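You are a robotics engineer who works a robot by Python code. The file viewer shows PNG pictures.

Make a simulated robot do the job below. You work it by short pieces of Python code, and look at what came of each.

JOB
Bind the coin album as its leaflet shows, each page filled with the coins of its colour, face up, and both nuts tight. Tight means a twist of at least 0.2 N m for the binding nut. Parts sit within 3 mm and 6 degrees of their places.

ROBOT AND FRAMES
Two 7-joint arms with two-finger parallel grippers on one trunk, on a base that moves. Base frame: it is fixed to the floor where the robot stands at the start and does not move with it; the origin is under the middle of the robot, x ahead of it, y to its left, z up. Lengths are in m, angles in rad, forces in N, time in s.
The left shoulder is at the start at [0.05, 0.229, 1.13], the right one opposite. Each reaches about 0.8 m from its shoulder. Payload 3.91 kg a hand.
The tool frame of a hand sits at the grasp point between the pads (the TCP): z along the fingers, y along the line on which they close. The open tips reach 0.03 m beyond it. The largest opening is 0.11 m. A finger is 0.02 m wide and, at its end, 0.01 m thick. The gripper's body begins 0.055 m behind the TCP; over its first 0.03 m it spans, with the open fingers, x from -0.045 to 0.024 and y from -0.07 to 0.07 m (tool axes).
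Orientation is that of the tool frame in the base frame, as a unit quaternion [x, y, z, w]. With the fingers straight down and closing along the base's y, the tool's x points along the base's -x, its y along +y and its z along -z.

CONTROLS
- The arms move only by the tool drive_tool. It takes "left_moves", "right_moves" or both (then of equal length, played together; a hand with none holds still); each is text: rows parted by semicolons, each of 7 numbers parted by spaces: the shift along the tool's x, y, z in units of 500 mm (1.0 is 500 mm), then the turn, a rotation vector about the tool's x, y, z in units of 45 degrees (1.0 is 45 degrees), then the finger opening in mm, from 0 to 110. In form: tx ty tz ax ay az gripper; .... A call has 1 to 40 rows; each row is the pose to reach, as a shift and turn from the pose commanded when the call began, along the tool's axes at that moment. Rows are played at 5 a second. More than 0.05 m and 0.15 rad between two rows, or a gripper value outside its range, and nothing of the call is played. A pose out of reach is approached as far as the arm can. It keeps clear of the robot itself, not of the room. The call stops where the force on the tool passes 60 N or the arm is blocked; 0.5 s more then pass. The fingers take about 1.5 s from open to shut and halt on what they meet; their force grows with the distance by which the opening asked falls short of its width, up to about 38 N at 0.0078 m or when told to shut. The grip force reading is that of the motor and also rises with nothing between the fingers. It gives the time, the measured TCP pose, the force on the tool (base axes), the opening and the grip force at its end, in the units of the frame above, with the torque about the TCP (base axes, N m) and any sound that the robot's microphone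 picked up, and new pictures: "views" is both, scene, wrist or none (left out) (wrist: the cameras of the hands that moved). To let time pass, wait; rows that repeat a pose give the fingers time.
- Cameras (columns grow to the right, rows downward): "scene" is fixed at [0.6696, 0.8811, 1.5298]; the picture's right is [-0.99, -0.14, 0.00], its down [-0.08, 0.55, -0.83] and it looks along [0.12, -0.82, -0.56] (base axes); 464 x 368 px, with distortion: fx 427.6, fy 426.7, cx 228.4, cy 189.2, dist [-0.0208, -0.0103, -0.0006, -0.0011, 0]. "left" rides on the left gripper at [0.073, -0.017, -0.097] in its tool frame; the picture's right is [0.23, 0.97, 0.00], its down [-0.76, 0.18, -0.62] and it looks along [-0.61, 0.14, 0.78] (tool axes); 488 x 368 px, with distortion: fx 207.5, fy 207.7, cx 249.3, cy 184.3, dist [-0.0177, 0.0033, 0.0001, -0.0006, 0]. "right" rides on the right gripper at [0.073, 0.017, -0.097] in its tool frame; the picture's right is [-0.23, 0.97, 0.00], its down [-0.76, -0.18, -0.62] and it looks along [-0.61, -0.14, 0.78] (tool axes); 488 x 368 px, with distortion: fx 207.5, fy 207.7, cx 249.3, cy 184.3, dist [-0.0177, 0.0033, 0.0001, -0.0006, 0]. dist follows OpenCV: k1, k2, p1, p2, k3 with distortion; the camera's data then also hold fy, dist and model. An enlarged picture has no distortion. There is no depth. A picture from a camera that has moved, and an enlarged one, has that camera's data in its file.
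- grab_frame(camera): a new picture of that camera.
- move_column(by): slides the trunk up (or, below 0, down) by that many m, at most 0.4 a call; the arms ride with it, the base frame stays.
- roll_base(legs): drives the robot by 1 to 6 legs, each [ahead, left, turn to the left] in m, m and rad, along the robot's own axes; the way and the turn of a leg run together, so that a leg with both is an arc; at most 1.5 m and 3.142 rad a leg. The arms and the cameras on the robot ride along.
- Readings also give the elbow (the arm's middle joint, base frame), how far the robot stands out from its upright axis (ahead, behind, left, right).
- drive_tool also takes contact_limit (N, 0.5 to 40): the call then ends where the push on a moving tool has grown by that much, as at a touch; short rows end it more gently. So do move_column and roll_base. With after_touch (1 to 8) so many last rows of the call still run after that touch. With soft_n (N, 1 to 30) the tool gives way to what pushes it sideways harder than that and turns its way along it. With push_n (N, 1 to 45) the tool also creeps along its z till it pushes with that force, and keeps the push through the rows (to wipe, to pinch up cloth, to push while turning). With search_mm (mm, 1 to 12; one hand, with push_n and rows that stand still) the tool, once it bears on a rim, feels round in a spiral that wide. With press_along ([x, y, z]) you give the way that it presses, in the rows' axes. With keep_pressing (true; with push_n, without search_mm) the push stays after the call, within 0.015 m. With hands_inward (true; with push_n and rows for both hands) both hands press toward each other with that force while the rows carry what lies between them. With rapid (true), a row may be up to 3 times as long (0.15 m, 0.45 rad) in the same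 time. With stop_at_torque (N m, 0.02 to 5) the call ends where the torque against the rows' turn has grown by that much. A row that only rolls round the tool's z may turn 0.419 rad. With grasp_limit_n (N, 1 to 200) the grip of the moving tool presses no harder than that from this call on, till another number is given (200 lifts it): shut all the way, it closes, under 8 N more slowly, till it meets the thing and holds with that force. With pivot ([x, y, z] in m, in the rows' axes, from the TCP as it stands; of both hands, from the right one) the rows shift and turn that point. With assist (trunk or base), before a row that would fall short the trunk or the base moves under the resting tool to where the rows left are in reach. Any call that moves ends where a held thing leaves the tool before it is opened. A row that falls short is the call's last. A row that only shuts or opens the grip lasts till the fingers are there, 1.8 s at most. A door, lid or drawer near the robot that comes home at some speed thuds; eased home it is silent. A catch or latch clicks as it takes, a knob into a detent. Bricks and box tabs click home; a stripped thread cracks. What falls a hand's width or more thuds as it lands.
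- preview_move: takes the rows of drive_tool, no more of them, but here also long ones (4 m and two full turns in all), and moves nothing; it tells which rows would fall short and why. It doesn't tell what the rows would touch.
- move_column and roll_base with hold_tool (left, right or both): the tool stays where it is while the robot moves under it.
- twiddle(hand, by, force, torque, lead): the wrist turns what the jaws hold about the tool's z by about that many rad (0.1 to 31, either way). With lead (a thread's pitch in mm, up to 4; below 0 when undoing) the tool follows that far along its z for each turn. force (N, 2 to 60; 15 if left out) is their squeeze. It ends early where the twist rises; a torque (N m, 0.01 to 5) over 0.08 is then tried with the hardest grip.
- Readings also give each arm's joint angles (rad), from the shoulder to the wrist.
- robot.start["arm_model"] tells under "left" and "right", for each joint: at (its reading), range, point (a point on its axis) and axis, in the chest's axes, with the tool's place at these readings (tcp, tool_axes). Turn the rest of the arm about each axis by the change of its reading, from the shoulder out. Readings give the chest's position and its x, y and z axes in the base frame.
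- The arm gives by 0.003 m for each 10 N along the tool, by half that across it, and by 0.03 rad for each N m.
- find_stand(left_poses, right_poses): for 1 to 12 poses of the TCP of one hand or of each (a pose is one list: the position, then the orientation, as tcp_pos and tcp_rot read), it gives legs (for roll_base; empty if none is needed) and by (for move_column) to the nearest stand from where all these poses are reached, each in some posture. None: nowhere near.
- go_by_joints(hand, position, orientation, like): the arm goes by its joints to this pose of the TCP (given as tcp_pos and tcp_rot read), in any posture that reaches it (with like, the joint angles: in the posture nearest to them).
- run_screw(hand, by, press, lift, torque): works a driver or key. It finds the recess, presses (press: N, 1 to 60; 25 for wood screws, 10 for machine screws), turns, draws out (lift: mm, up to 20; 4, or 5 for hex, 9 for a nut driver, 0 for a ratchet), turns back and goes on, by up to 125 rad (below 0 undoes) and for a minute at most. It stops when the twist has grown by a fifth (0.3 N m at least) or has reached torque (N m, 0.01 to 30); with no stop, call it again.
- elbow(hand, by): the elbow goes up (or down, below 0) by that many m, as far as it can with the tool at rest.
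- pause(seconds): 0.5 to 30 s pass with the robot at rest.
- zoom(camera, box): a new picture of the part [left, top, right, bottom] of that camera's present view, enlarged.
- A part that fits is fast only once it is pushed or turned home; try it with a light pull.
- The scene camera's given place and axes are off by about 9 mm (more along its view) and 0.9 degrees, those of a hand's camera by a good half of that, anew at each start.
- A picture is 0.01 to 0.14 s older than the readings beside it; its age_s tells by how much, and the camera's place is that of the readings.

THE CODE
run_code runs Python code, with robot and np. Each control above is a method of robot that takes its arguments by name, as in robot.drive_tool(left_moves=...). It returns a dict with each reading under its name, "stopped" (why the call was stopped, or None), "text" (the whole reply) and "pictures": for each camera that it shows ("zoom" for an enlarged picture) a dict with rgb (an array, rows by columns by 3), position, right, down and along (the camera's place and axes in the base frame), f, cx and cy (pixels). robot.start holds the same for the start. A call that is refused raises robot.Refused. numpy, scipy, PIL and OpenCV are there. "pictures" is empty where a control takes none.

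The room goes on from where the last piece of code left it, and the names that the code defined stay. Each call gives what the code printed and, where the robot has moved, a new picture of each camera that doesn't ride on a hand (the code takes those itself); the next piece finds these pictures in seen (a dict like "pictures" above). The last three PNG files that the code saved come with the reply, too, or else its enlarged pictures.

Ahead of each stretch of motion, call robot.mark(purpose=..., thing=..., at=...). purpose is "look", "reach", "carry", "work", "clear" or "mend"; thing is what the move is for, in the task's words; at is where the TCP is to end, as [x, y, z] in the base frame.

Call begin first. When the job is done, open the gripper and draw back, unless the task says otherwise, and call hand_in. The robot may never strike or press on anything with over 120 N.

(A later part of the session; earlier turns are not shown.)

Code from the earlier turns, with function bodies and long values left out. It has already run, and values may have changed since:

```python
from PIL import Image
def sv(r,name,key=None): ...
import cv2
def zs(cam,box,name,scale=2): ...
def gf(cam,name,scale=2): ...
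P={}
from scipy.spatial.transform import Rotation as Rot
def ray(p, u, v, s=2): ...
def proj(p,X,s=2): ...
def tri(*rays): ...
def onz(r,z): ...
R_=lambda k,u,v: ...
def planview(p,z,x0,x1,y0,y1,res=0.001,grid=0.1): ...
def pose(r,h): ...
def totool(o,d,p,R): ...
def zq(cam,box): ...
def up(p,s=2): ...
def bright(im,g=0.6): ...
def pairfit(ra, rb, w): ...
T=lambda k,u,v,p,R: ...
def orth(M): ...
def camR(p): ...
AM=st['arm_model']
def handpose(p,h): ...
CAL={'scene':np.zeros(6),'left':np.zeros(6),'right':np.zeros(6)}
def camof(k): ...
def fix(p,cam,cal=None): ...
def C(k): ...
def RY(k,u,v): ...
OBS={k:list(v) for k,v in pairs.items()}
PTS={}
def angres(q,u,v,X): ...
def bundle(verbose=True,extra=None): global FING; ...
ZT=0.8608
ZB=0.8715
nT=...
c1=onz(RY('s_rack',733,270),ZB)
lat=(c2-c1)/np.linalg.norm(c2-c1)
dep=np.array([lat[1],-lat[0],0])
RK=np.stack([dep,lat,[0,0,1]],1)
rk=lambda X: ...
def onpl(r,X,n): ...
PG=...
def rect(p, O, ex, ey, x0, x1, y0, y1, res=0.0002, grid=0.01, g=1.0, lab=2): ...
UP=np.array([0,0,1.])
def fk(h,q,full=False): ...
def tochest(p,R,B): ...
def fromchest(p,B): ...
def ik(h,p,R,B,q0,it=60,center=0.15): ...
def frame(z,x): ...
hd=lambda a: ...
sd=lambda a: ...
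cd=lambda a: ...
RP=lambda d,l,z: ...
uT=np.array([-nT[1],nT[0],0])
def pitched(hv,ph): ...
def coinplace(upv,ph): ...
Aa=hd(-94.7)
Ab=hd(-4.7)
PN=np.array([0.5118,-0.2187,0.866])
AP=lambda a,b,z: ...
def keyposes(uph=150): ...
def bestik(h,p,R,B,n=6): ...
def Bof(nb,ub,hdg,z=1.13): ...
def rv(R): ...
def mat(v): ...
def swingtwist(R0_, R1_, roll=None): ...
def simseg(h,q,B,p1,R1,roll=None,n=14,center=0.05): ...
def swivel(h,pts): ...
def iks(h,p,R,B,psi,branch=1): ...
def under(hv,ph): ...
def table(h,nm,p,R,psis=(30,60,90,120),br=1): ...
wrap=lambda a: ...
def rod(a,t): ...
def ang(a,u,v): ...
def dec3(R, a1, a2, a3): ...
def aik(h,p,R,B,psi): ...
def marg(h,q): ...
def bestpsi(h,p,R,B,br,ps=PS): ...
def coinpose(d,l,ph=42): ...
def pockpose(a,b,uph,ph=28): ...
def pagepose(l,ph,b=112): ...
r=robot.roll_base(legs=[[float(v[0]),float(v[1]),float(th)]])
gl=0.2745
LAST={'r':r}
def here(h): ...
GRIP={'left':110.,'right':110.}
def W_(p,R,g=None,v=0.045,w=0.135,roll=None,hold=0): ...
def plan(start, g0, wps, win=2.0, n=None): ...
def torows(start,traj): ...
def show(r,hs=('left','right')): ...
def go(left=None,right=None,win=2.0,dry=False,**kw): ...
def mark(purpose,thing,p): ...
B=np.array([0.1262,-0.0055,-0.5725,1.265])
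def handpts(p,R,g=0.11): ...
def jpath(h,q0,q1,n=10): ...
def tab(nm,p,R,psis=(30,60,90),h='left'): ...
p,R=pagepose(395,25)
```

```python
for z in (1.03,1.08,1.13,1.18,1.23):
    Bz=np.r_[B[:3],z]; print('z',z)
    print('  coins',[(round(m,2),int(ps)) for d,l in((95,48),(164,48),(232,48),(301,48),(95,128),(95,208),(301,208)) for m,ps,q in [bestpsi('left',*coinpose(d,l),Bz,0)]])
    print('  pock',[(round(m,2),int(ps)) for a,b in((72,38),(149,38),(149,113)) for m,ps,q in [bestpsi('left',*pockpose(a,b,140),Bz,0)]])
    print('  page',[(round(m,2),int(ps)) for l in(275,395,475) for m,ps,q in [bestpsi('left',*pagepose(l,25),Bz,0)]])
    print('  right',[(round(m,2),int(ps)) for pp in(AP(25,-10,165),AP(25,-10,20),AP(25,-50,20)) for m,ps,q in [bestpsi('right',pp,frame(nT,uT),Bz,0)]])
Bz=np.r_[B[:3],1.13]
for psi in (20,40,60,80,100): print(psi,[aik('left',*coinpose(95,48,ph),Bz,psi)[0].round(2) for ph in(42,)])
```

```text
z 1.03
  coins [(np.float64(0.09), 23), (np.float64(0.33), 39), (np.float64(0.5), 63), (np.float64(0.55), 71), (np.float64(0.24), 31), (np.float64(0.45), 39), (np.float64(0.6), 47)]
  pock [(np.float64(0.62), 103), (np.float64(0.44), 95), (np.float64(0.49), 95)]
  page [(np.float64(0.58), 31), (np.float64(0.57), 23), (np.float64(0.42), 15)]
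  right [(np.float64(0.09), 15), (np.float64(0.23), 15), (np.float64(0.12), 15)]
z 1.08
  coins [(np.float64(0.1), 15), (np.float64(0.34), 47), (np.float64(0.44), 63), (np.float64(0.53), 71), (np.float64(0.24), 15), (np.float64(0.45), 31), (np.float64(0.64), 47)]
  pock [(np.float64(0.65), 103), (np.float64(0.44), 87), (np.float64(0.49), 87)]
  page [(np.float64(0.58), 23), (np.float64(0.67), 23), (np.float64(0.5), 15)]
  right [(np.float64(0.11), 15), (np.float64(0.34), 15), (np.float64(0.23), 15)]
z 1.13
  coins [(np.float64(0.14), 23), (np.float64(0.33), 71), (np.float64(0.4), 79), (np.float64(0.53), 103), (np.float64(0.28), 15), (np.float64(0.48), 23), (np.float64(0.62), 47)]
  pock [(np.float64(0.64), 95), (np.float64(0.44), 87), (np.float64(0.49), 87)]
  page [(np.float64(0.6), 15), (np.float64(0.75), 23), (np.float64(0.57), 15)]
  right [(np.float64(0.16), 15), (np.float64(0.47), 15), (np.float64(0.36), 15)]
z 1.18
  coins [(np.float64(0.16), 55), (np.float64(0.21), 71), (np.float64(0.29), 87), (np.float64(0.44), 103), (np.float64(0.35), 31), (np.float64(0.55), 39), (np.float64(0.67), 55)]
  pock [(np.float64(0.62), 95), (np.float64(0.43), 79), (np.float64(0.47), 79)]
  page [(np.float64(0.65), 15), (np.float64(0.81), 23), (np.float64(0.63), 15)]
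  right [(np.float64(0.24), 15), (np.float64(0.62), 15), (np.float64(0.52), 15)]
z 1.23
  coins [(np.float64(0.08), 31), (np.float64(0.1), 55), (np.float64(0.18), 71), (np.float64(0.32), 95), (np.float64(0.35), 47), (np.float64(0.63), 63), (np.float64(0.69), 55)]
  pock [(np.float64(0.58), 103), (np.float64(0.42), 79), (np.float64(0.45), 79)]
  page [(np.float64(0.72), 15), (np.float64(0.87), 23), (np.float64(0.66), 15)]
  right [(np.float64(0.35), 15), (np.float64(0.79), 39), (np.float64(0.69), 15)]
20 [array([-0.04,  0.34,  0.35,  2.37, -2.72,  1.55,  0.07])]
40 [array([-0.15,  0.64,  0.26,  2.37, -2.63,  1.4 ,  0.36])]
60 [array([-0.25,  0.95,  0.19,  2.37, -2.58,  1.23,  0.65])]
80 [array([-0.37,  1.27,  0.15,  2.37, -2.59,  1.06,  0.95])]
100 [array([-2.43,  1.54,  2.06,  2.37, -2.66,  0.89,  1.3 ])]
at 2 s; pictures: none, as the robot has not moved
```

```python
B[3]=1.18
# refresh the world model from the fit
def refresh():
    global ZB,ZT,c1,lat,dep,RK,PN,Aa,Ab,ZC
    ZB=np.mean([PTS[k][2] for k in('spot3','spot4','spot5','spot6')]); ZT=np.mean([PTS[k][2] for k in('spot','spot2')])
    c1=onz(RY('s_rack',733,270),ZB); c2=onz(RY('s_rack',300,745),ZB)
    lat=(c2-c1)/np.linalg.norm(c2-c1); dep=np.array([lat[1],-lat[0],0]); RK=np.stack([dep,lat,UP],1)
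    ZC=np.mean([PTS[k][2] for k in PTS if k.startswith('paper')])
    d=PTS['post_far_top']-PTS['post_near_top']; d[2]=0; Ab=d/np.linalg.norm(d); Aa=np.cross(Ab,UP); PN=np.r_[PTS['post_near_top'][:2],ZC]
    print('ZB',ZB,'ZT',ZT,'ZC',ZC,'c1',c1,'dep',np.degrees(np.arctan2(dep[1],dep[0])),'Ab',np.degrees(np.arctan2(Ab[1],Ab[0])),np.linalg.norm(d))
refresh()
for k,v in PG.items():
    b=onz(RY('s_pages',*v[0]),ZB); print(k,rk(b).round(1),*[rk(onpl(RY('s_pages',*uv),b,lat)).round(1) for uv in v[1:]])
p,R=pagepose(275,25,115); pre=p-R[:,2]*0.075
for psi in (25,40): print(aik('left',pre,R,B,psi)[0].round(2),aik('left',p,R,B,psi)[0].round(2))
qL=aik('left',pre,R,B,35)[0]; jpath('left',np.array(AM['left']['at']),qL)
pw=AP(25,-45,140); Rw=frame(nT,uT)
for psi in (20,40): print(aik('right',pw,Rw,B,psi)[0].round(2))
qR=aik('right',pw,Rw,B,30)[0]; jpath('right',np.array(AM['right']['at']),qR)
```

```text
ZB 0.8693474147587323 ZT 0.858977431365179 ZC 0.8632487324304753 c1 [0.5764 0.0627 0.8693] dep -28.519027447804756 Ab -4.461143252360336 0.09046439938849274
green [ 72.2 277.9   0. ] [ 70.5 277.9 155.7] [269.6 277.9 154. ] [ 83.2 277.9 120.1] [ 82.9 277.9  29. ]
pink [ 72.5 318.2   0. ] [ 69.9 318.2 154.1] [269.7 318.2 154.5] [ 83.8 318.2 120.9] [ 84.4 318.2  29.7]
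orange [ 72.4 358.2  -0. ] [ 69.6 358.2 156.9] [271.6 358.2 153.5] [ 83.7 358.2 120.6] [ 84.7 358.2  29.3]
sheet1 [ 71.9 397.6   0. ] [ 72.8 397.6 152.4] [274.  397.6 150.3] [ 85.4 397.6 118.4] [ 85.3 397.6  28.5]
sheet2 [ 72.8 438.4   0. ] [ 72.9 438.4 152.9] [272.8 438.4 151.9] [ 84.8 438.4 119.8] [ 83.7 438.4  30.9]
cover [ 69.1 478.7   0. ] [ 68.9 478.7 160.4] [275.4 478.7 161. ] [ 83.9 478.7 124.7] [ 82.5 478.7  31.5]
[-0.26  0.47  1.15  2.02 -1.92  1.31 -0.55] [-0.15  0.51  0.94  1.86 -2.04  1.16 -0.56]
[-0.49  0.56  1.12  2.02 -1.81  1.09 -0.47] [-0.34  0.64  0.88  1.86 -1.94  0.96 -0.46]
0.0 [ 0.648 -0.029  1.176] z [-0. -0. -1.] wrist [ 0.65 -0.03  1.37] elb [0.59 0.24 1.24] minz 1.146 maxn 0.685
0.1 [ 0.638 -0.065  1.158] z [-0.05 -0.18 -0.98] wrist [ 0.65 -0.03  1.34] elb [0.6  0.22 1.19] minz 1.116 maxn 0.679
0.2 [ 0.631 -0.09   1.145] z [-0.12 -0.36 -0.93] wrist [ 0.65 -0.02  1.32] elb [0.6  0.22 1.15] minz 1.092 maxn 0.675
0.3 [ 0.633 -0.103  1.135] z [-0.16 -0.54 -0.83] wrist [ 0.66 -0.    1.29] elb [0.59 0.22 1.1 ] minz 1.074 maxn 0.693
0.4 [ 0.645 -0.1    1.126] z [-0.16 -0.69 -0.7 ] wrist [0.68 0.03 1.26] elb [0.57 0.22 1.05] minz 1.060 maxn 0.713
0.5 [ 0.667 -0.079  1.113] z [-0.09 -0.82 -0.57] wrist [0.68 0.08 1.22] elb [0.54 0.23 1.01] minz 1.049 maxn 0.728
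0.6 [ 0.694 -0.039  1.093] z [ 0.04 -0.89 -0.46] wrist [0.69 0.13 1.18] elb [0.51 0.25 0.97] minz 1.037 maxn 0.739
0.7 [0.719 0.022 1.067] z [ 0.23 -0.89 -0.39] wrist [0.68 0.19 1.14] elb [0.46 0.28 0.95] minz 1.022 maxn 0.747
0.8 [0.734 0.103 1.039] z [ 0.44 -0.82 -0.37] wrist [0.65 0.26 1.11] elb [0.41 0.3  0.93] minz 1.004 maxn 0.732
0.9 [0.732 0.199 1.019] z [ 0.64 -0.66 -0.39] wrist [0.61 0.32 1.09] elb [0.36 0.33 0.93] minz 0.993 maxn 0.690
1.0 [0.711 0.302 1.016] z [ 0.8  -0.43 -0.42] wrist [0.56 0.38 1.1 ] elb [0.31 0.36 0.94] minz 0.994 maxn 0.620
[ 0.11  0.36 -1.06  2.31  2.17  1.04 -0.54]
[ 0.43  0.47 -1.34  2.31  2.22  1.3  -0.34]
0.0 [ 0.331 -0.293  1.249] z [ 0.  0. -1.] wrist [ 0.33 -0.29  1.44] elb [ 0.15 -0.49  1.3 ] minz 1.219 maxn 0.467
0.1 [ 0.295 -0.245  1.212] z [-0.34  0.28 -0.9 ] wrist [ 0.36 -0.3   1.38] elb [ 0.17 -0.5   1.26] minz 1.176 maxn 0.454
0.2 [ 0.255 -0.21   1.209] z [-0.65  0.46 -0.6 ] wrist [ 0.38 -0.3   1.32] elb [ 0.18 -0.5   1.21] minz 1.178 maxn 0.428
0.3 [ 0.229 -0.195  1.234] z [-0.84  0.51 -0.16] wrist [ 0.39 -0.29  1.26] elb [ 0.19 -0.5   1.17] minz 1.196 maxn 0.398
0.4 [ 0.227 -0.202  1.269] z [-0.85  0.42  0.32] wrist [ 0.39 -0.28  1.21] elb [ 0.19 -0.49  1.12] minz 1.192 maxn 0.428
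0.5 [ 0.254 -0.227  1.293] z [-0.66  0.22  0.72] wrist [ 0.38 -0.27  1.16] elb [ 0.18 -0.48  1.07] minz 1.188 maxn 0.467
0.6 [ 0.304 -0.26   1.291] z [-0.32 -0.05  0.95] wrist [ 0.36 -0.25  1.11] elb [ 0.17 -0.46  1.03] minz 1.177 maxn 0.503
0.7 [ 0.361 -0.286  1.253] z [ 0.1  -0.29  0.95] wrist [ 0.34 -0.23  1.07] elb [ 0.15 -0.44  0.99] minz 1.121 maxn 0.520
0.8 [ 0.411 -0.293  1.182] z [ 0.5  -0.45  0.74] wrist [ 0.32 -0.21  1.04] elb [ 0.12 -0.42  0.95] minz 1.042 maxn 0.538
0.9 [ 0.438 -0.273  1.092] z [ 0.8  -0.46  0.39] wrist [ 0.29 -0.19  1.02] elb [ 0.09 -0.39  0.92] minz 0.985 maxn 0.553
1.0 [ 0.436 -0.224  1.003] z [ 0.95 -0.32  0.  ] wrist [ 0.26 -0.16  1.  ] elb [ 0.05 -0.36  0.9 ] minz 0.933 maxn 0.514
at 2 s; pictures: none, as the robot has not moved
```

```python
PAGES={'green':276,'pink':316.5,'orange':356.5,'sheet1':396.7,'sheet2':437.2,'cover':476.3}
COINS={(i,j):c for i,row in enumerate(['OPG','PGO','GOP','PG?']) for j,c in enumerate(row)}
CD=lambda i:96+68.5*i; CL=lambda j:48+80*j
def boxes(skip=()):
    bx=[('table',np.eye(3)@np.stack([nT,uT,UP],1),np.zeros(3),[0.469,-0.34,ZT-0.03],[1.05,0.9,ZT]),
        ('shelf',np.stack([nT,uT,UP],1),np.zeros(3),[0.75,-0.4,1.32],[1.05,0.9,1.6]),
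        ('board',RK,c1,[0,0,-0.01],[0.32,0.53,0]),
        ('leaflet',np.stack([hd(-30),hd(60),UP],1),np.array([0.82,-0.13,ZT]),[0,-0.42,0],[0.15,0,0.27])]
    for k,l in PAGES.items(): bx.append((k,RK,c1,[0.069,l/1000-0.003,0],[0.275,l/1000+0.003,0.158]))
    for (i,j) in COINS: bx.append(((i,j),RK,c1,[CD(i)/1000-0.002,CL(j)/1000-0.031,0],[CD(i)/1000+0.002,CL(j)/1000+0.031,0.062]))
    return [b for b in bx if b[0] not in skip]
def handcloud(h,g):
    L=[[x,y,z] for x in(-.045,-.01,.024) for y in np.linspace(-.07,.07,8) for z in(-.055,-.085)]+[[x,y,-.12] for x in(-.045,.03) for y in(-.05,0,.05)]
    L+=[[x,sg*(g/2+t),z] for x in(-.01,.01) for sg in(-1,1) for z,tt in((.028,.01),(.015,.01),(0,.016),(-.02,.016),(-.045,.018)) for t in(0,tt)]
    L+=[[x,y+(0.0167 if h=='right' else -0.0167),z] for x in(.06,.095) for y in(-.025,.025) for z in(-.085,-.125)]
    return np.array(L)
def clear(X,rad,skip=()):
    best=(9,None)
    for nm,R,o,lo,hi in boxes(skip):
        Y=(X-o)@R; d=np.linalg.norm(np.maximum(0,np.maximum(np.array(lo)-Y,Y-np.array(hi))),axis=1)-rad
        if d.min()<best[0]: best=(round(float(d.min()),3),nm)
    return best
def armcloud(pts):
    return np.vstack([np.linspace(pts[1],pts[3],6),np.linspace(pts[3],pts[5],8)])
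def jcheck(h,q0,q1,g=0.11,n=30,skip=()):
    bh=(9,);ba=(9,);dev=0;PP=[]
    for s in np.linspace(0,1,n+1):
        p,R,pts,_=fk(h,q0+(q1-q0)*s,True); p=fromchest(p,B)[0]; R=rod(UP,B[2])@R; pts=fromchest(pts,B);PP.append(p)
        bh=min(bh,clear(p+handcloud(h,g)@R.T,0,skip)+(round(s,2),),key=lambda t:t[0]); ba=min(ba,clear(np.vstack([armcloud(pts),p-R[:,2]*0.14]),0.05,skip)+(round(s,2),),key=lambda t:t[0])
    PP=np.array(PP); u=(PP[-1]-PP[0]);u/=np.linalg.norm(u)
    print(h,'hand',bh,'arm',ba,'dev %.3f'%np.linalg.norm(np.cross(PP-PP[0],u),axis=1).max(),'len %.2f'%np.linalg.norm(np.diff(PP,axis=0),axis=1).sum())
p,R=pagepose(276,25,115)
for back,upz in ((0.09,0.05),(0.10,0.07),(0.12,0.05)):
    stg=p-R[:,2]*back+UP*upz; qL=aik('left',stg,R,B,35)[0]; print(qL.round(2)); jcheck('left',np.array(AM['left']['at']),qL)
q0=np.array(AM['right']['at']); qm=(q0+qR)/2; qm[5]=0.3
jpath('right',q0,qm,4); jpath('right',qm,qR,4)
```

```text
[-0.44  0.63  1.25  2.07 -1.79  1.26 -0.38]
left hand (0.018, 'green', np.float64(0.93)) arm (0.076, 'shelf', np.float64(0.0)) dev 0.078 len 0.51
[-0.46  0.67  1.32  2.08 -1.75  1.3  -0.33]
left hand (0.037, 'green', np.float64(0.9)) arm (0.076, 'shelf', np.float64(0.0)) dev 0.073 len 0.49
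[-0.5   0.61  1.35  2.1  -1.72  1.3  -0.38]
left hand (0.027, 'green', np.float64(0.9)) arm (0.076, 'shelf', np.float64(0.0)) dev 0.074 len 0.51
0.0 [ 0.331 -0.293  1.249] z [ 0.  0. -1.] wrist [ 0.33 -0.29  1.44] elb [ 0.15 -0.49  1.3 ] minz 1.219 maxn 0.467
0.2 [ 0.318 -0.186  1.222] z [-0.25  0.59 -0.76] wrist [ 0.37 -0.3   1.37] elb [ 0.17 -0.5   1.25] minz 1.172 maxn 0.466
0.5 [ 0.319 -0.12   1.262] z [-0.35  0.92 -0.16] wrist [ 0.39 -0.3   1.29] elb [ 0.19 -0.5   1.19] minz 1.211 maxn 0.467
0.8 [ 0.374 -0.111  1.296] z [-0.08  0.92  0.39] wrist [ 0.39 -0.29  1.22] elb [ 0.19 -0.49  1.13] minz 1.197 maxn 0.509
1.0 [ 0.452 -0.12   1.251] z [0.38 0.78 0.5 ] wrist [ 0.38 -0.27  1.16] elb [ 0.18 -0.48  1.07] minz 1.132 maxn 0.561
0.0 [ 0.452 -0.12   1.251] z [0.38 0.78 0.5 ] wrist [ 0.38 -0.27  1.16] elb [ 0.18 -0.48  1.07] minz 1.132 maxn 0.561
0.2 [ 0.432 -0.14   1.24 ] z [0.38 0.56 0.74] wrist [ 0.36 -0.25  1.1 ] elb [ 0.17 -0.46  1.02] minz 1.096 maxn 0.541
0.5 [ 0.439 -0.184  1.207] z [0.58 0.19 0.8 ] wrist [ 0.33 -0.22  1.06] elb [ 0.14 -0.43  0.97] minz 1.051 maxn 0.538
0.8 [ 0.451 -0.223  1.124] z [ 0.83 -0.17  0.53] wrist [ 0.29 -0.19  1.02] elb [ 0.1  -0.4   0.93] minz 0.991 maxn 0.560
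1.0 [ 0.436 -0.224  1.003] z [ 0.95 -0.32  0.  ] wrist [ 0.26 -0.16  1.  ] elb [ 0.05 -0.36  0.9 ] minz 0.933 maxn 0.514
at 2 s; pictures: none, as the robot has not moved
```

```python
p,R=pagepose(276,25,115); stg=p-R[:,2]*0.10+UP*0.07
mark('reach','green page',p)
r=robot.move_column(by=0.05); show(r)
B[3]=r['chest position'][2]
qL=aik('left',stg,R,B,35)[0]
L_=lambda a:[float(x) for x in a]
def gbj(h,p,R,q):
    r=robot.go_by_joints(hand=h,position=L_(p),orientation=L_(Rot.from_matrix(R).as_quat()),like=L_(q)); show(r,[h])
    pp,RR=here(h); print('  miss mm',((pp-p)*1000).round(1),'deg',np.degrees(rv(RR@R.T)).round(2),'like',np.round(q,2)); return r
r=gbj('left',stg,R,qL)
def snap(k,box=None):
    cam=camof(k); P[k]=zq(cam,box) if box is not None else robot.grab_frame(camera=cam)['pictures'][cam]; return P[k]
snap('l2'); up(P['l2']).save('a.png')
```

```text
t 3.3 stopped None chest z 1.1799
  left [0.6481, -0.028, 1.1764] F [0.3, -0.4, -0.1] T [0.0, 0.02, 0.0] w 0.1099 gf 0.1 q [1.803, 0.866, -1.286, 1.646, -1.368, 2.012, -2.292]
  right [0.3297, -0.2923, 1.2483] F [0.3, 0.4, 0.2] T [0.01, 0.02, 0.01] w 0.1099 gf 0.0 q [2.023, 0.621, -1.201, 1.88, -0.972, 2.012, -1.672]
t 6.7 stopped None chest z 1.18
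  left [0.6911, 0.3141, 1.0959] F [-0.5, -0.8, 0.4] T [-0.01, 0.01, 0.03] w 0.1099 gf 0.1 q [1.011, 2.377, -1.435, 2.08, 0.119, 0.227, -1.555]
  miss mm [ 0.4  1.2 -0.3] deg [-0.32 -0.2  -0.2 ] like [-0.46  0.67  1.32  2.08 -1.75  1.3  -0.33]
at 7 s; pictures: scene, a.png
```

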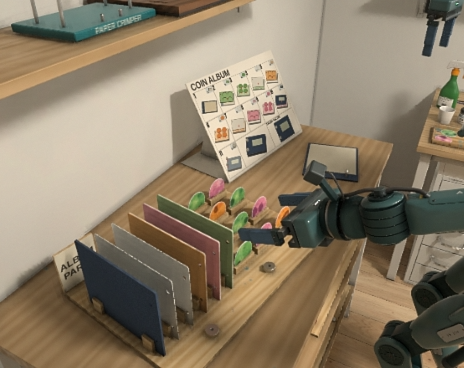

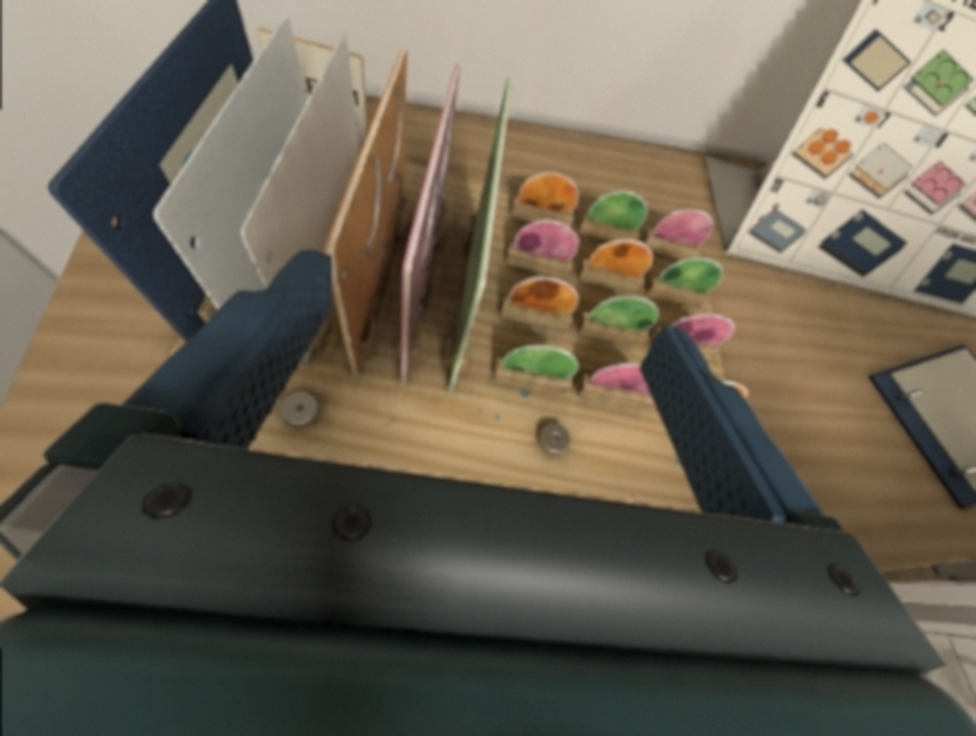

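```python
print(LAST['r']['left_elbow'], np.degrees(swivel('left',fk('left',np.array(LAST['r']['left_joint angles']),True)[2])))
snap('l2a',[140,20,290,205]); snap('l2b',[230,75,390,235]); snap('l2c',[10,0,210,225])
up(P['l2a']).save('a.png'); up(P['l2b']).save('b.png'); up(P['l2c']).save('c.png')
p,R=pagepose(276,25,115)
Rh=frame(Aa*cd(25)-Ab*sd(25),Ab)
TR=go(left=[W_(p-R[:,2]*0.05,R,22),W_(p,R,22),W_(p+UP*0.10,R),W_(AP(0,112,170),Rh)],dry=True)
```

```text
[0.2682, 0.4484, 1.2925] 117.21568558370318
27 rows; every row is in reach
at 7 s; pictures: scene, a.png, b.png, c.png
```

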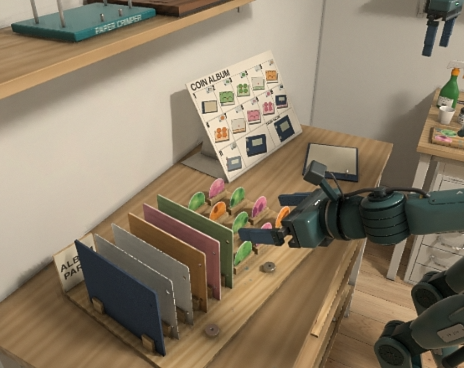

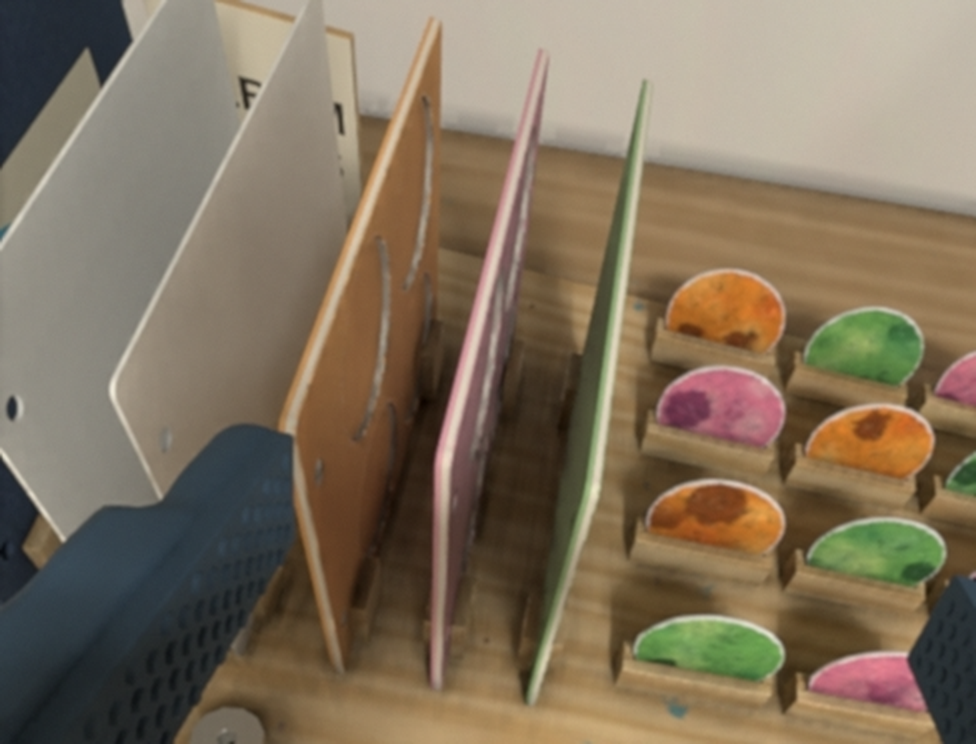

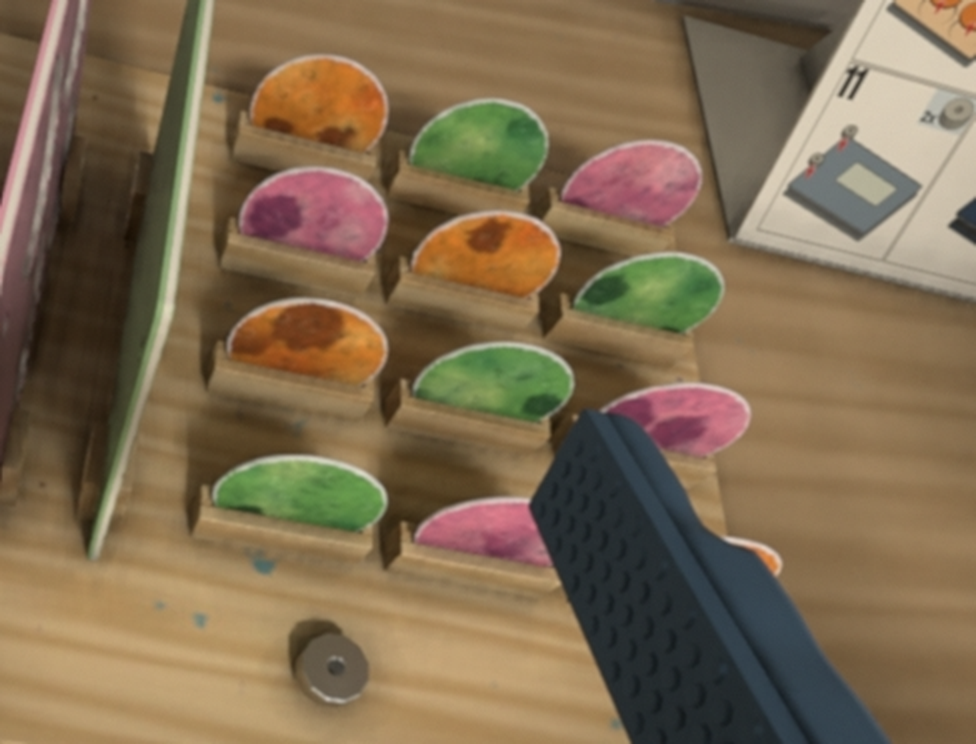

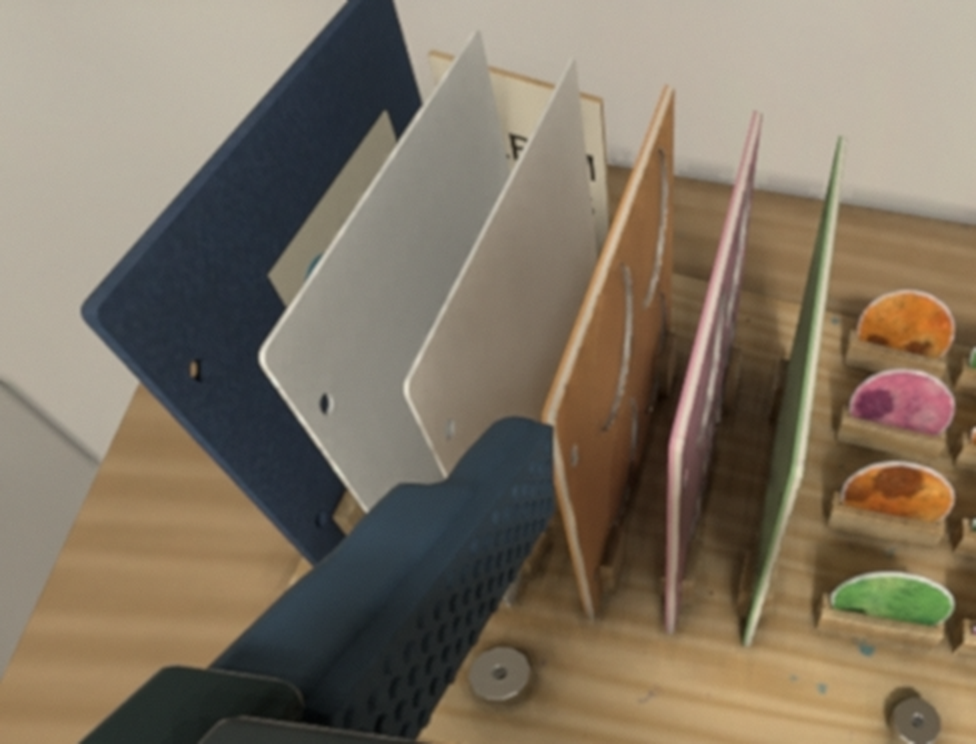

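```python
OBS['nut1'].append(('l2b',336,665)); OBS['nut2'].append(('l2c',500,673)); OBS['spot4'].append(('l2b',200,620)); OBS['spot5'].append(('l2b',263,565))
OBS['s2hole']=[('l2c',326,403),('s_pages',538,432)]; OBS['s1hole']=[('l2c',451,429),('s_pages',604,377)]
OBS['leafbase']=[('l2b',685,18),('s_shelf',623,573)]
OBS['spot7']=[('l2b',160,605),('l1b',757,367),('s_rack',388,483)]
s=bundle(); refresh()
for nm,k,uvs in [('green','l2a',[(592,500),(531,700),(647,82)]),('pink','l2a',[(441,470),(437,685),(544,50)]),('orange','l2a',[(288,425),(341,668),(436,18)]),('sheet1','l2c',[(406,390),(511,603),(574,60)]),('sheet2','l2c',[(261,357),(365,510),(478,31)]),('cover','l2c',[(89,311),(310,562)])]:
    d=0.069 if nm=='cover' else 0.0715
    out=[rk(onpl(RY(k,*uv),c1+dep*d,dep)).round(1) for uv in uvs[:2]]
    if len(uvs)>2: out.append(rk(onpl(RY(k,*uvs[2]),c1+dep*0.268,dep)).round(1))
    print(nm,*out)
Image.fromarray(rect(C('l2a'),c1+dep*0.0715,-lat,UP,-0.41,-0.25,-0.005,0.165,0.0002)).save('a.png')
```

```text
scene [-3.5823  3.4336 -2.5187] [-0.0023 -1.2841 -0.2799]
left [-1.9345 -2.7131  5.7708] [ 0.007   0.4615 -0.0505]
right [-8.3223 -2.8841  9.2922] [0.2791 0.0387 0.2049]
fing [  9.4542  29.0685 -43.8852] cost 15.343820373305398 165
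paper_near_post [ 0.4817 -0.2333  0.8611] [0.2, 0.2, 0.3, 0.2]
paper_far_post [ 0.6293 -0.2446  0.862 ] [0.3, 0.3, 0.2]
paper_near_out [ 0.4683 -0.4014  0.8605] [0.3, 0.3, 0.6]
post_near_top [ 0.5117 -0.2177  0.8865] [0.8, 1.1, 1.9]
post_far_top [ 0.6019 -0.2248  0.8871] [0.2, 0.2]
spot [ 0.4661 -0.2427  0.8562] [0.2, 0.2]
spot2 [0.5306 0.0073 0.8575] [0.1, 0.1]
spot3 [0.593  0.0618 0.8674] [0.7, 0.8, 0.8, 0.4]
nut1 [0.7015 0.2064 0.8793] [0.2, 0.6, 0.3, 0.4]
nut2 [0.7911 0.3897 0.8793] [0.4, 0.4, 0.1]
spot4 [0.7374 0.2432 0.8673] [0.3, 0.2, 0.0, 0.2]
spot5 [0.7497 0.2105 0.8674] [0.4, 0.2, 0.5, 0.2]
greenbot [0.7717 0.2733 0.8691] [0.4, 0.4]
pinkbot [0.791  0.3087 0.8688] [0.3, 0.3]
orangebot [0.8105 0.3438 0.8687] [0.1, 0.1]
paper_far_out [ 0.6162 -0.4139  0.8608] [0.2, 0.1, 0.1]
spot6 [0.6435 0.1018 0.8677] [0.2, 0.2]
ghole_lo [0.7818 0.2686 0.8973] [0.1, 0.1]
s2hole [0.859  0.41   0.9894] [0.1, 0.1]
s1hole [0.8401 0.3744 0.9886] [0.0, 0.0]
leafbase [ 1.0147 -0.2299  0.8579] [0.1, 0.1]
spot7 [0.7478 0.2556 0.8674] [0.2, 0.0, 0.2]
ZB 0.8674408122711543 ZT 0.8568492159766903 ZC 0.8611111869957109 c1 [0.5765 0.0632 0.8674] dep -28.478022767183443 Ab -4.442335180042779 0.09047243772822035
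green [ 71.5 277.7 149. ] [ 71.5 278.3   7.9] [268.  278.5 152.8]
pink [ 71.5 319.  148.3] [ 71.5 317.9   6.9] [268.  318.2 153.4]
orange [ 71.5 357.9 153.4] [ 71.5 357.    7.5] [268.  358.  153.5]
sheet1 [ 71.5 400.5 152. ] [ 71.5 396.8   5.7] [268.  399.8 152.6]
sheet2 [ 71.5 440.3 153. ] [ 71.5 440.4  72.6] [268.  439.8 152.9]
cover [ 69.  479.  160.2] [ 69.  481.9  19.1]
at 7 s; pictures: a.png
```

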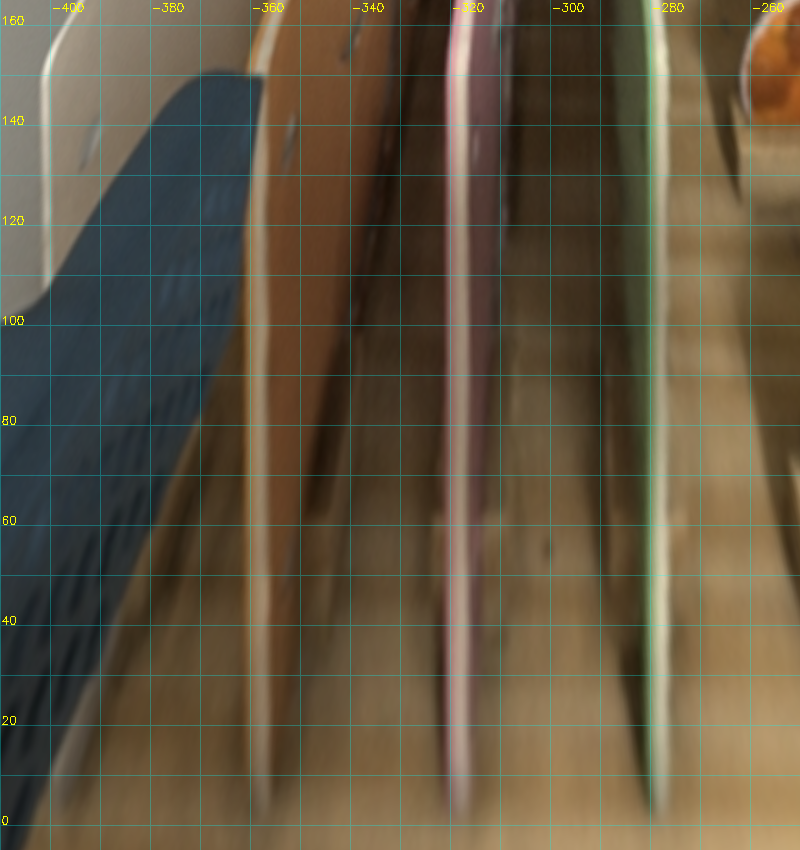

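```python
PAGES.update(green=278.2,pink=319,orange=358.7,sheet1=400,sheet2=440,cover=479.5); COINS[(3,2)]='O'
p,R=pagepose(PAGES['green'],25,115)
mark('reach','green page',p)
r=go(left=[W_(p-R[:,2]*0.06,R,24),W_(p,R,24,v=0.018)])
snap('l3'); snap('l3a',[130,60,330,230]); up(P['l3']).save('a.png'); up(P['l3a']).save('b.png')
print(r['left_elbow'])
```

```text
t 9.5 stopped None chest z 1.18
  left [0.7709, 0.274, 0.9827] F [-0.2, 0.1, 0.2] T [0.02, -0.01, 0.01] w 0.0234 gf 0.0 q [1.37, 1.953, -1.826, 1.852, 0.037, 0.017, -1.674]
  NOTE ["left joints allow a turn about the tool's z of: [2.793, -6.109]"]
  left rows 12, miss mm [1.1 0.8 1.1] deg [0.51 0.12 0.21]
[0.3732, 0.4615, 1.1962]
at 9 s; pictures: scene, a.png, b.png
```

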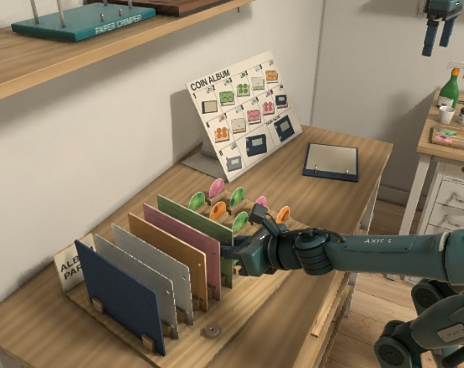

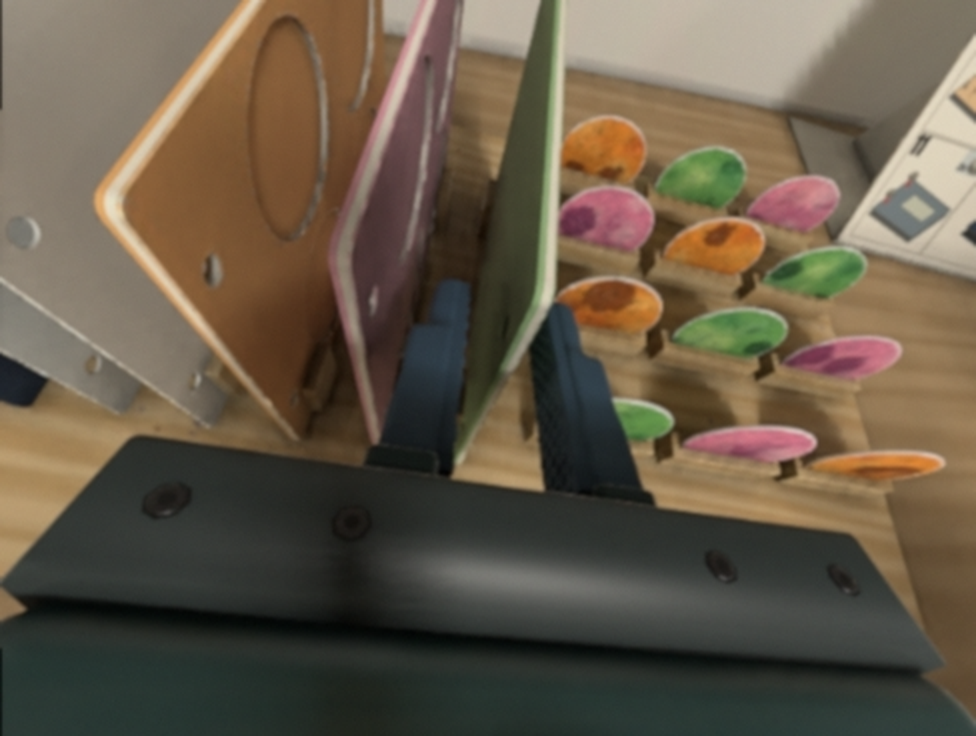

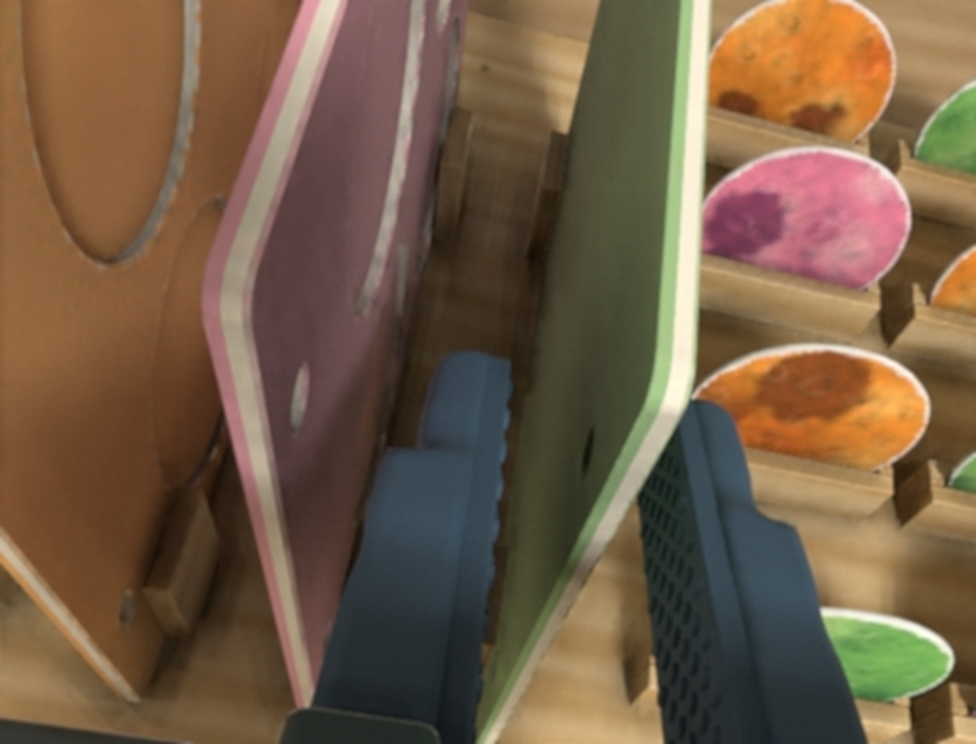

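```python
hp,hR=here('left'); print('hand',rk(hp))
for uv in [(650,402),(665,440),(565,555),(578,575)]: print(rk(onpl(RY('l3a',*uv),c1+dep*0.0715,dep)).round(1))
for uv in [(680,10),(711,10),(667,300),(698,300)]: print(rk(onz(RY('l3a',*uv),ZB+0.153)).round(1))
o=tri(RY('l3a',588,451),RY('s_pages',779,231)); print('hole',rk(o[0]),o[1])
snap('l3b',[270,50,488,250]); up(P['l3b']).save('a.png')
snap('l3c',[0,0,200,220]); up(P['l3c']).save('b.png')
```

```text
hand [ 72.5344 279.4409 116.1124]
[ 71.5 280.2 151.6]
[ 71.5 277.  146. ]
[ 71.5 281.3 116.3]
[ 71.5 278.4 111.1]
[128.3 280.4 153. ]
[129.9 276.5 153. ]
[ 82.9 279.6 153. ]
[ 83.8 276.5 153. ]
hole [ 81.3072 281.0736 124.2943] [1.0, 1.0]
at 9 s; pictures: a.png, b.png
```

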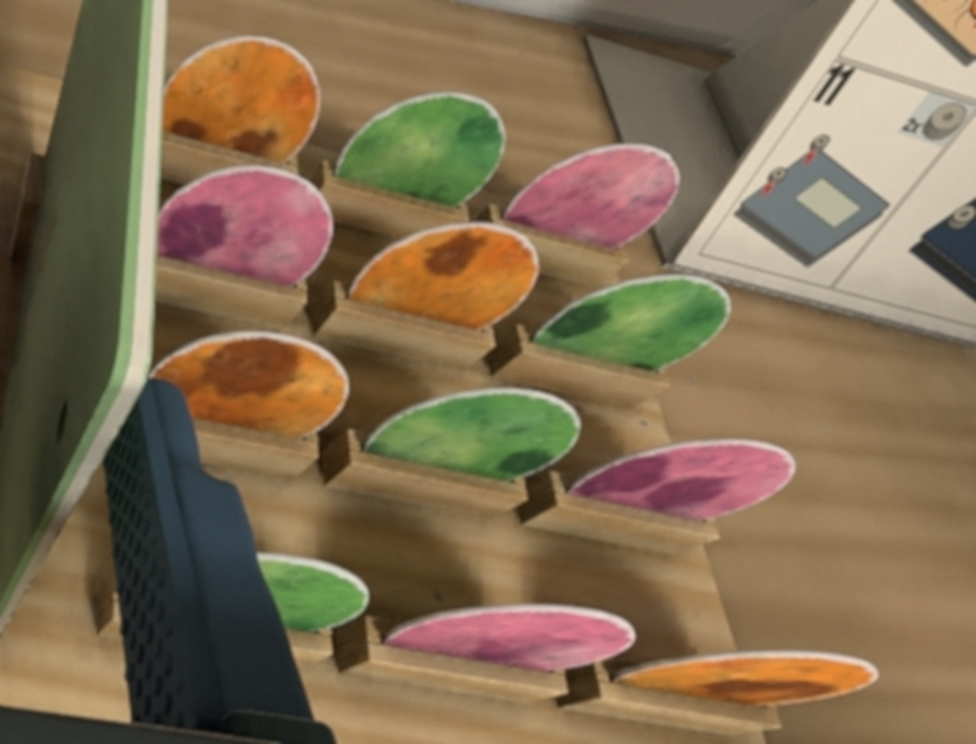

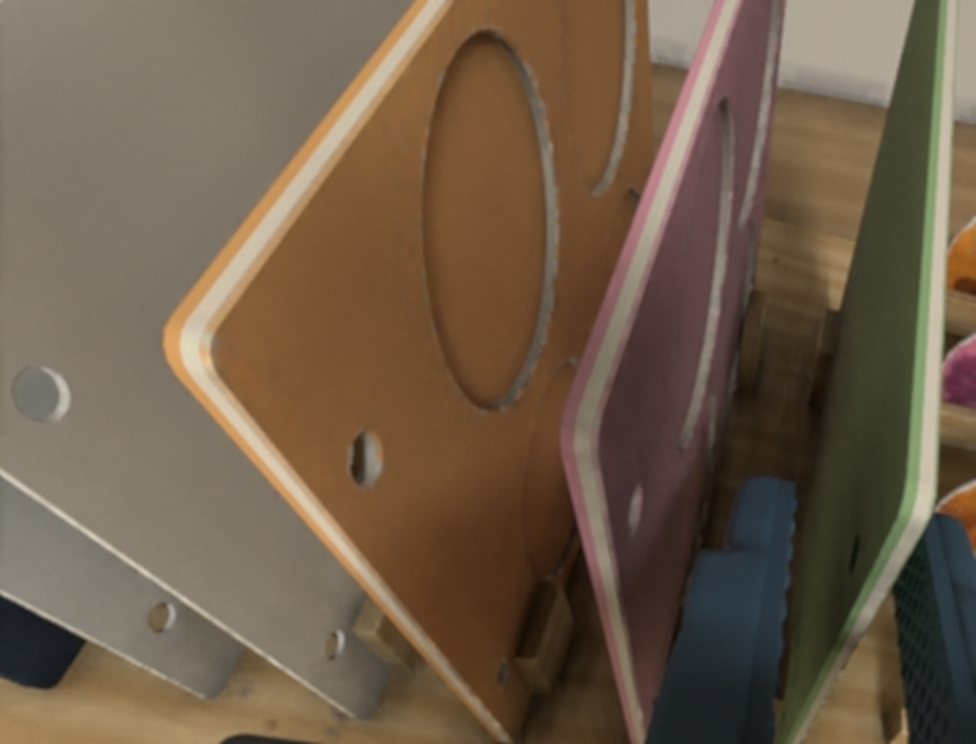

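```python
def rows_rel(h,lst):
    # lst of (world shift, world rotvec, g) from the present pose
    p,R=here(h); return torows((p,R),[(p+np.array(d),mat(np.array(w,float))@R,g) for d,w,g in lst])
def grip(h,g,d=(0,0,0),n=1,**kw):
    r=robot.drive_tool(**{h+'_moves':rows_rel(h,[(d,(0,0,0),g)]*n)},**kw); GRIP[h]=g; show(r,[h]); return r
r=grip('left',0,-lat*0.0008,n=3)
GL=here('left'); print(rk(GL[0]))
for nm,uv in dict(bl=(786,640)).items(): print(onz(RY('s_shelf',*uv),ZT))
print(onz(RY('s_cover',140,60),ZT), tri(RY('s_shelf',786,640),RY('l3b',668,268)))
pw=AP(25,-60,165)
for sg in (1,-1):
  for roll in (1,-1):
    try: print(sg,roll); go(right=[W_(pw,frame(nT,sg*uT),24,roll=roll)],dry=True)
    except AssertionError as e: print('long',e)
```

```text
t 10.4 stopped None chest z 1.18
  left [0.7717, 0.2732, 0.982] F [-0.2, 0.0, -0.1] T [-0.03, -0.01, 0.01] w 0.0036 gf 38.1 q [1.37, 1.951, -1.826, 1.854, 0.037, 0.016, -1.674]
  NOTE ["left joints allow a turn about the tool's z of: [2.793, -6.109]"]
[ 73.9615 278.9539 115.6397]
[ 0.8487 -0.1419  0.8568]
[ 0.6453 -0.4994  0.8568] (array([ 0.8496, -0.1478,  0.8531]), [0.1, 0.1])
1 1
18 rows; right hand would fall short: row 10, 11, 12, 13, 14, 15, 16, 17, 18 (row 10: joint 4 at its end (1 is at the shoulder); short by 0.016 m and 0.14 rad; another posture of the arm reaches the last pose; with assist the robot looks for a place from which the rows are in reach)
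1 -1
long 41
-1 1
38 rows; right hand would fall short: row 20, 21, 22, 23, 24, 25, 26, 27, 28, 29, 30, 31, 32, 33, 34, 35 (row 20: joint 4 at its end (1 is at the shoulder); short by 0.007 m and 0.14 rad; another posture of the arm reaches the last pose; with assist the robot looks for a place from which the rows are in reach)
-1 -1
20 rows; right hand would fall short: row 11, 12, 13, 14, 15, 16, 17, 18, 19, 20 (row 11: joint 4 at its end (1 is at the shoulder); short by 0.014 m and 0.14 rad; another posture of the arm reaches the last pose; with assist the robot looks for a place from which the rows are in reach)
at 10 s; pictures: scene
```

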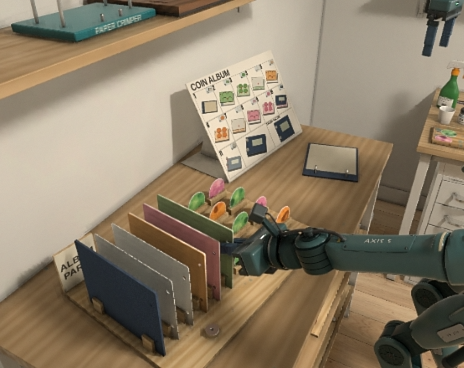

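```python
snap('l4b',[270,50,488,250])
def gray(p): return cv2.cvtColor(np.asarray(p['rgb']).astype('uint8'),cv2.COLOR_RGB2GRAY)
g0,g1=gray(P['l3b']),gray(P['l4b'])
uv=np.array([[255,250],[520,460],[700,492],[580,320],[590,38],[820,143],[690,688]],float)
q0=((uv+.5)/2-.5).astype('float32')[:,None]; q1,ok,_=cv2.calcOpticalFlowPyrLK(g0,g1,q0,None,winSize=(25,25))
for a,b,c in zip(uv,q0[:,0],q1[:,0]):
    X=onz(RY('l3b',*a),ZB+0.03); pr_=proj(C('l4b'),X)[0]-a; print('seen',((c-b)*2).round(2),'pred',pr_.round(2),'mm/px',round(np.linalg.norm(X-P['l3b']['position'])/P['l3b']['f']/2*1000,2))
pR,RR=here('right')
for sg,roll in ((1,1),(-1,-1)):
  Rw=frame(nT,sg*uT); f,_,_=swingtwist(RR,Rw,roll)
  for via in ([0.50,-0.33,1.15],[0.50,-0.42,1.12],[0.52,-0.25,1.15]):
    print(sg,via); go(right=[W_(via,f(0.55),60),W_(AP(25,-50,150),Rw,24)],dry=True)
```

```text
seen [-0.96 -0.87] pred [-1.77  2.35] mm/px 0.4
seen [-2.95  0.52] pred [-0.52  2.71] mm/px 0.41
seen [0.26 0.02] pred [-0.09  2.43] mm/px 0.47
seen [-1.17 -0.39] pred [-0.94  2.01] mm/px 0.49
seen [-2.48 -0.14] pred [-2.02  1.55] mm/px 0.72
seen [-2.22 -0.76] pred [-1.8   1.32] mm/px 0.8
seen [-6.88  0.39] pred [0.77 3.6 ] mm/px 0.41
1 [0.5, -0.33, 1.15]
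18 rows; every row is in reach
1 [0.5, -0.42, 1.12]
18 rows; right hand would fall short: row 14, 15, 16, 17, 18 (row 14: joint 5 at its end (1 is at the shoulder); short by 0.03 m and 0.122 rad; another posture of the arm reaches the last pose; with assist the robot looks for a place from which the rows are in reach)
1 [0.52, -0.25, 1.15]
18 rows; every row is in reach
-1 [0.5, -0.33, 1.15]
20 rows; right hand would fall short: row 20 (row 20: joint 3, 5, 6 at its end (1 is at the shoulder); short by 0.003 m and 0.017 rad; another posture of the arm reaches the last pose; with assist the robot looks for a place from which the rows are in reach)
-1 [0.5, -0.42, 1.12]
20 rows; right hand would fall short: row 15, 16, 17, 20 (row 15: joint 5 at its end (1 is at the shoulder); short by 0.007 m and 0.035 rad; another posture of the arm reaches the last pose; with assist the robot looks for a place from which the rows are in reach)
-1 [0.52, -0.25, 1.15]
20 rows; every row is in reach
at 10 s; pictures: scene, 068_zoom.png
```

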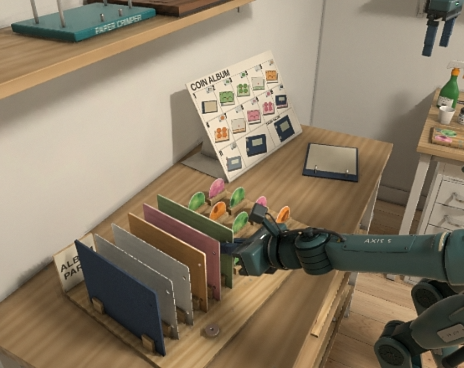

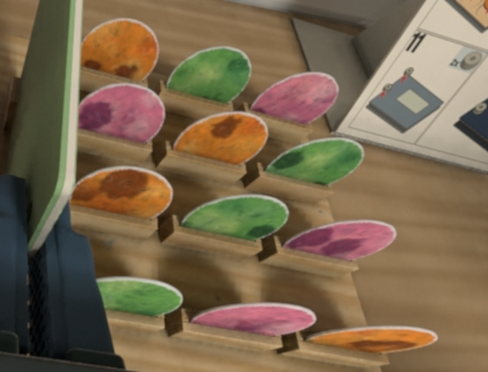

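```python
Rw=frame(nT,uT); f,_,_=swingtwist(RR,Rw,1)
for via,s_ in (([0.50,-0.33,1.15],0.55),([0.52,-0.25,1.15],0.55),([0.52,-0.18,1.15],0.55),([0.50,-0.15,1.12],0.6)):
    print(via); go(right=[W_(via,f(s_),60),W_(AP(25,-50,150),Rw,24),W_(AP(25,-12,150),Rw),W_(AP(25,-12,15),Rw),W_(AP(15,-60,15),Rw),W_(AP(15,-60,150),Rw)],dry=True)
for psi in (40,60,80,100,120,140,160):
    print(psi,*[aik('right',pp,Rw,B,psi)[0].round(2) for pp in (AP(25,-50,150),AP(25,-12,15))])
```

```text
[0.5, -0.33, 1.15]
26 rows; right hand would fall short: row 18, 19, 20, 21, 22, 23, 24, 25, 26 (row 18: joint 3, 5 at its end (1 is at the shoulder); short by 0.024 m and 0.017 rad; another posture of the arm reaches the last pose; with assist the robot looks for a place from which the rows are in reach)
[0.52, -0.25, 1.15]
26 rows; right hand would fall short: row 18, 19, 20, 21, 22, 23, 24, 25, 26 (row 18: joint 3, 5 at its end (1 is at the shoulder); short by 0.019 m and 0.017 rad; another posture of the arm reaches the last pose; with assist the robot looks for a place from which the rows are in reach)
[0.52, -0.18, 1.15]
26 rows; right hand would fall short: row 18, 19, 20, 21, 22, 23, 24, 25, 26 (row 18: joint 3, 5 at its end (1 is at the shoulder); short by 0.019 m and 0.017 rad; another posture of the arm reaches the last pose; with assist the robot looks for a place from which the rows are in reach)
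[0.5, -0.15, 1.12]
26 rows; right hand would fall short: row 18, 19, 20, 21, 22, 23, 24, 25, 26 (row 18: joint 3, 5 at its end (1 is at the shoulder); short by 0.019 m and 0.017 rad; another posture of the arm reaches the last pose; with assist the robot looks for a place from which the rows are in reach)
40 [ 0.44  0.47 -1.35  2.34  2.23  1.32 -0.36] [ 0.35  0.42 -1.38  1.87  1.97  1.11  0.05]
60 [ 0.8   0.49 -1.66  2.34  2.33  1.57 -0.15] [ 0.65  0.43 -1.72  1.87  2.13  1.37  0.19]
80 [ 1.14  0.42 -1.96  2.34  2.48  1.79  0.1 ] [ 0.94  0.34 -2.04  1.87  2.32  1.59  0.36]
100 [ 1.43  0.26 -2.21  2.34  2.7   1.96  0.39] [ 1.17  0.18 -2.32  1.87  2.54  1.78  0.58]
120 [ 1.67  0.05 -2.39  2.34  2.97  2.06  0.73] [ 1.35 -0.03 -2.55  1.87  2.82  1.91  0.84]
140 [ 1.87 -0.2  -2.52  2.34 -3.01  2.07  1.1 ] [ 1.48 -0.27 -2.74  1.87  3.13  1.96  1.14]
160 [ 2.05 -0.46 -2.61  2.34 -2.73  1.98  1.45] [ 1.58 -0.53 -2.92  1.87 -2.85  1.91  1.44]
at 10 s; pictures: scene
```

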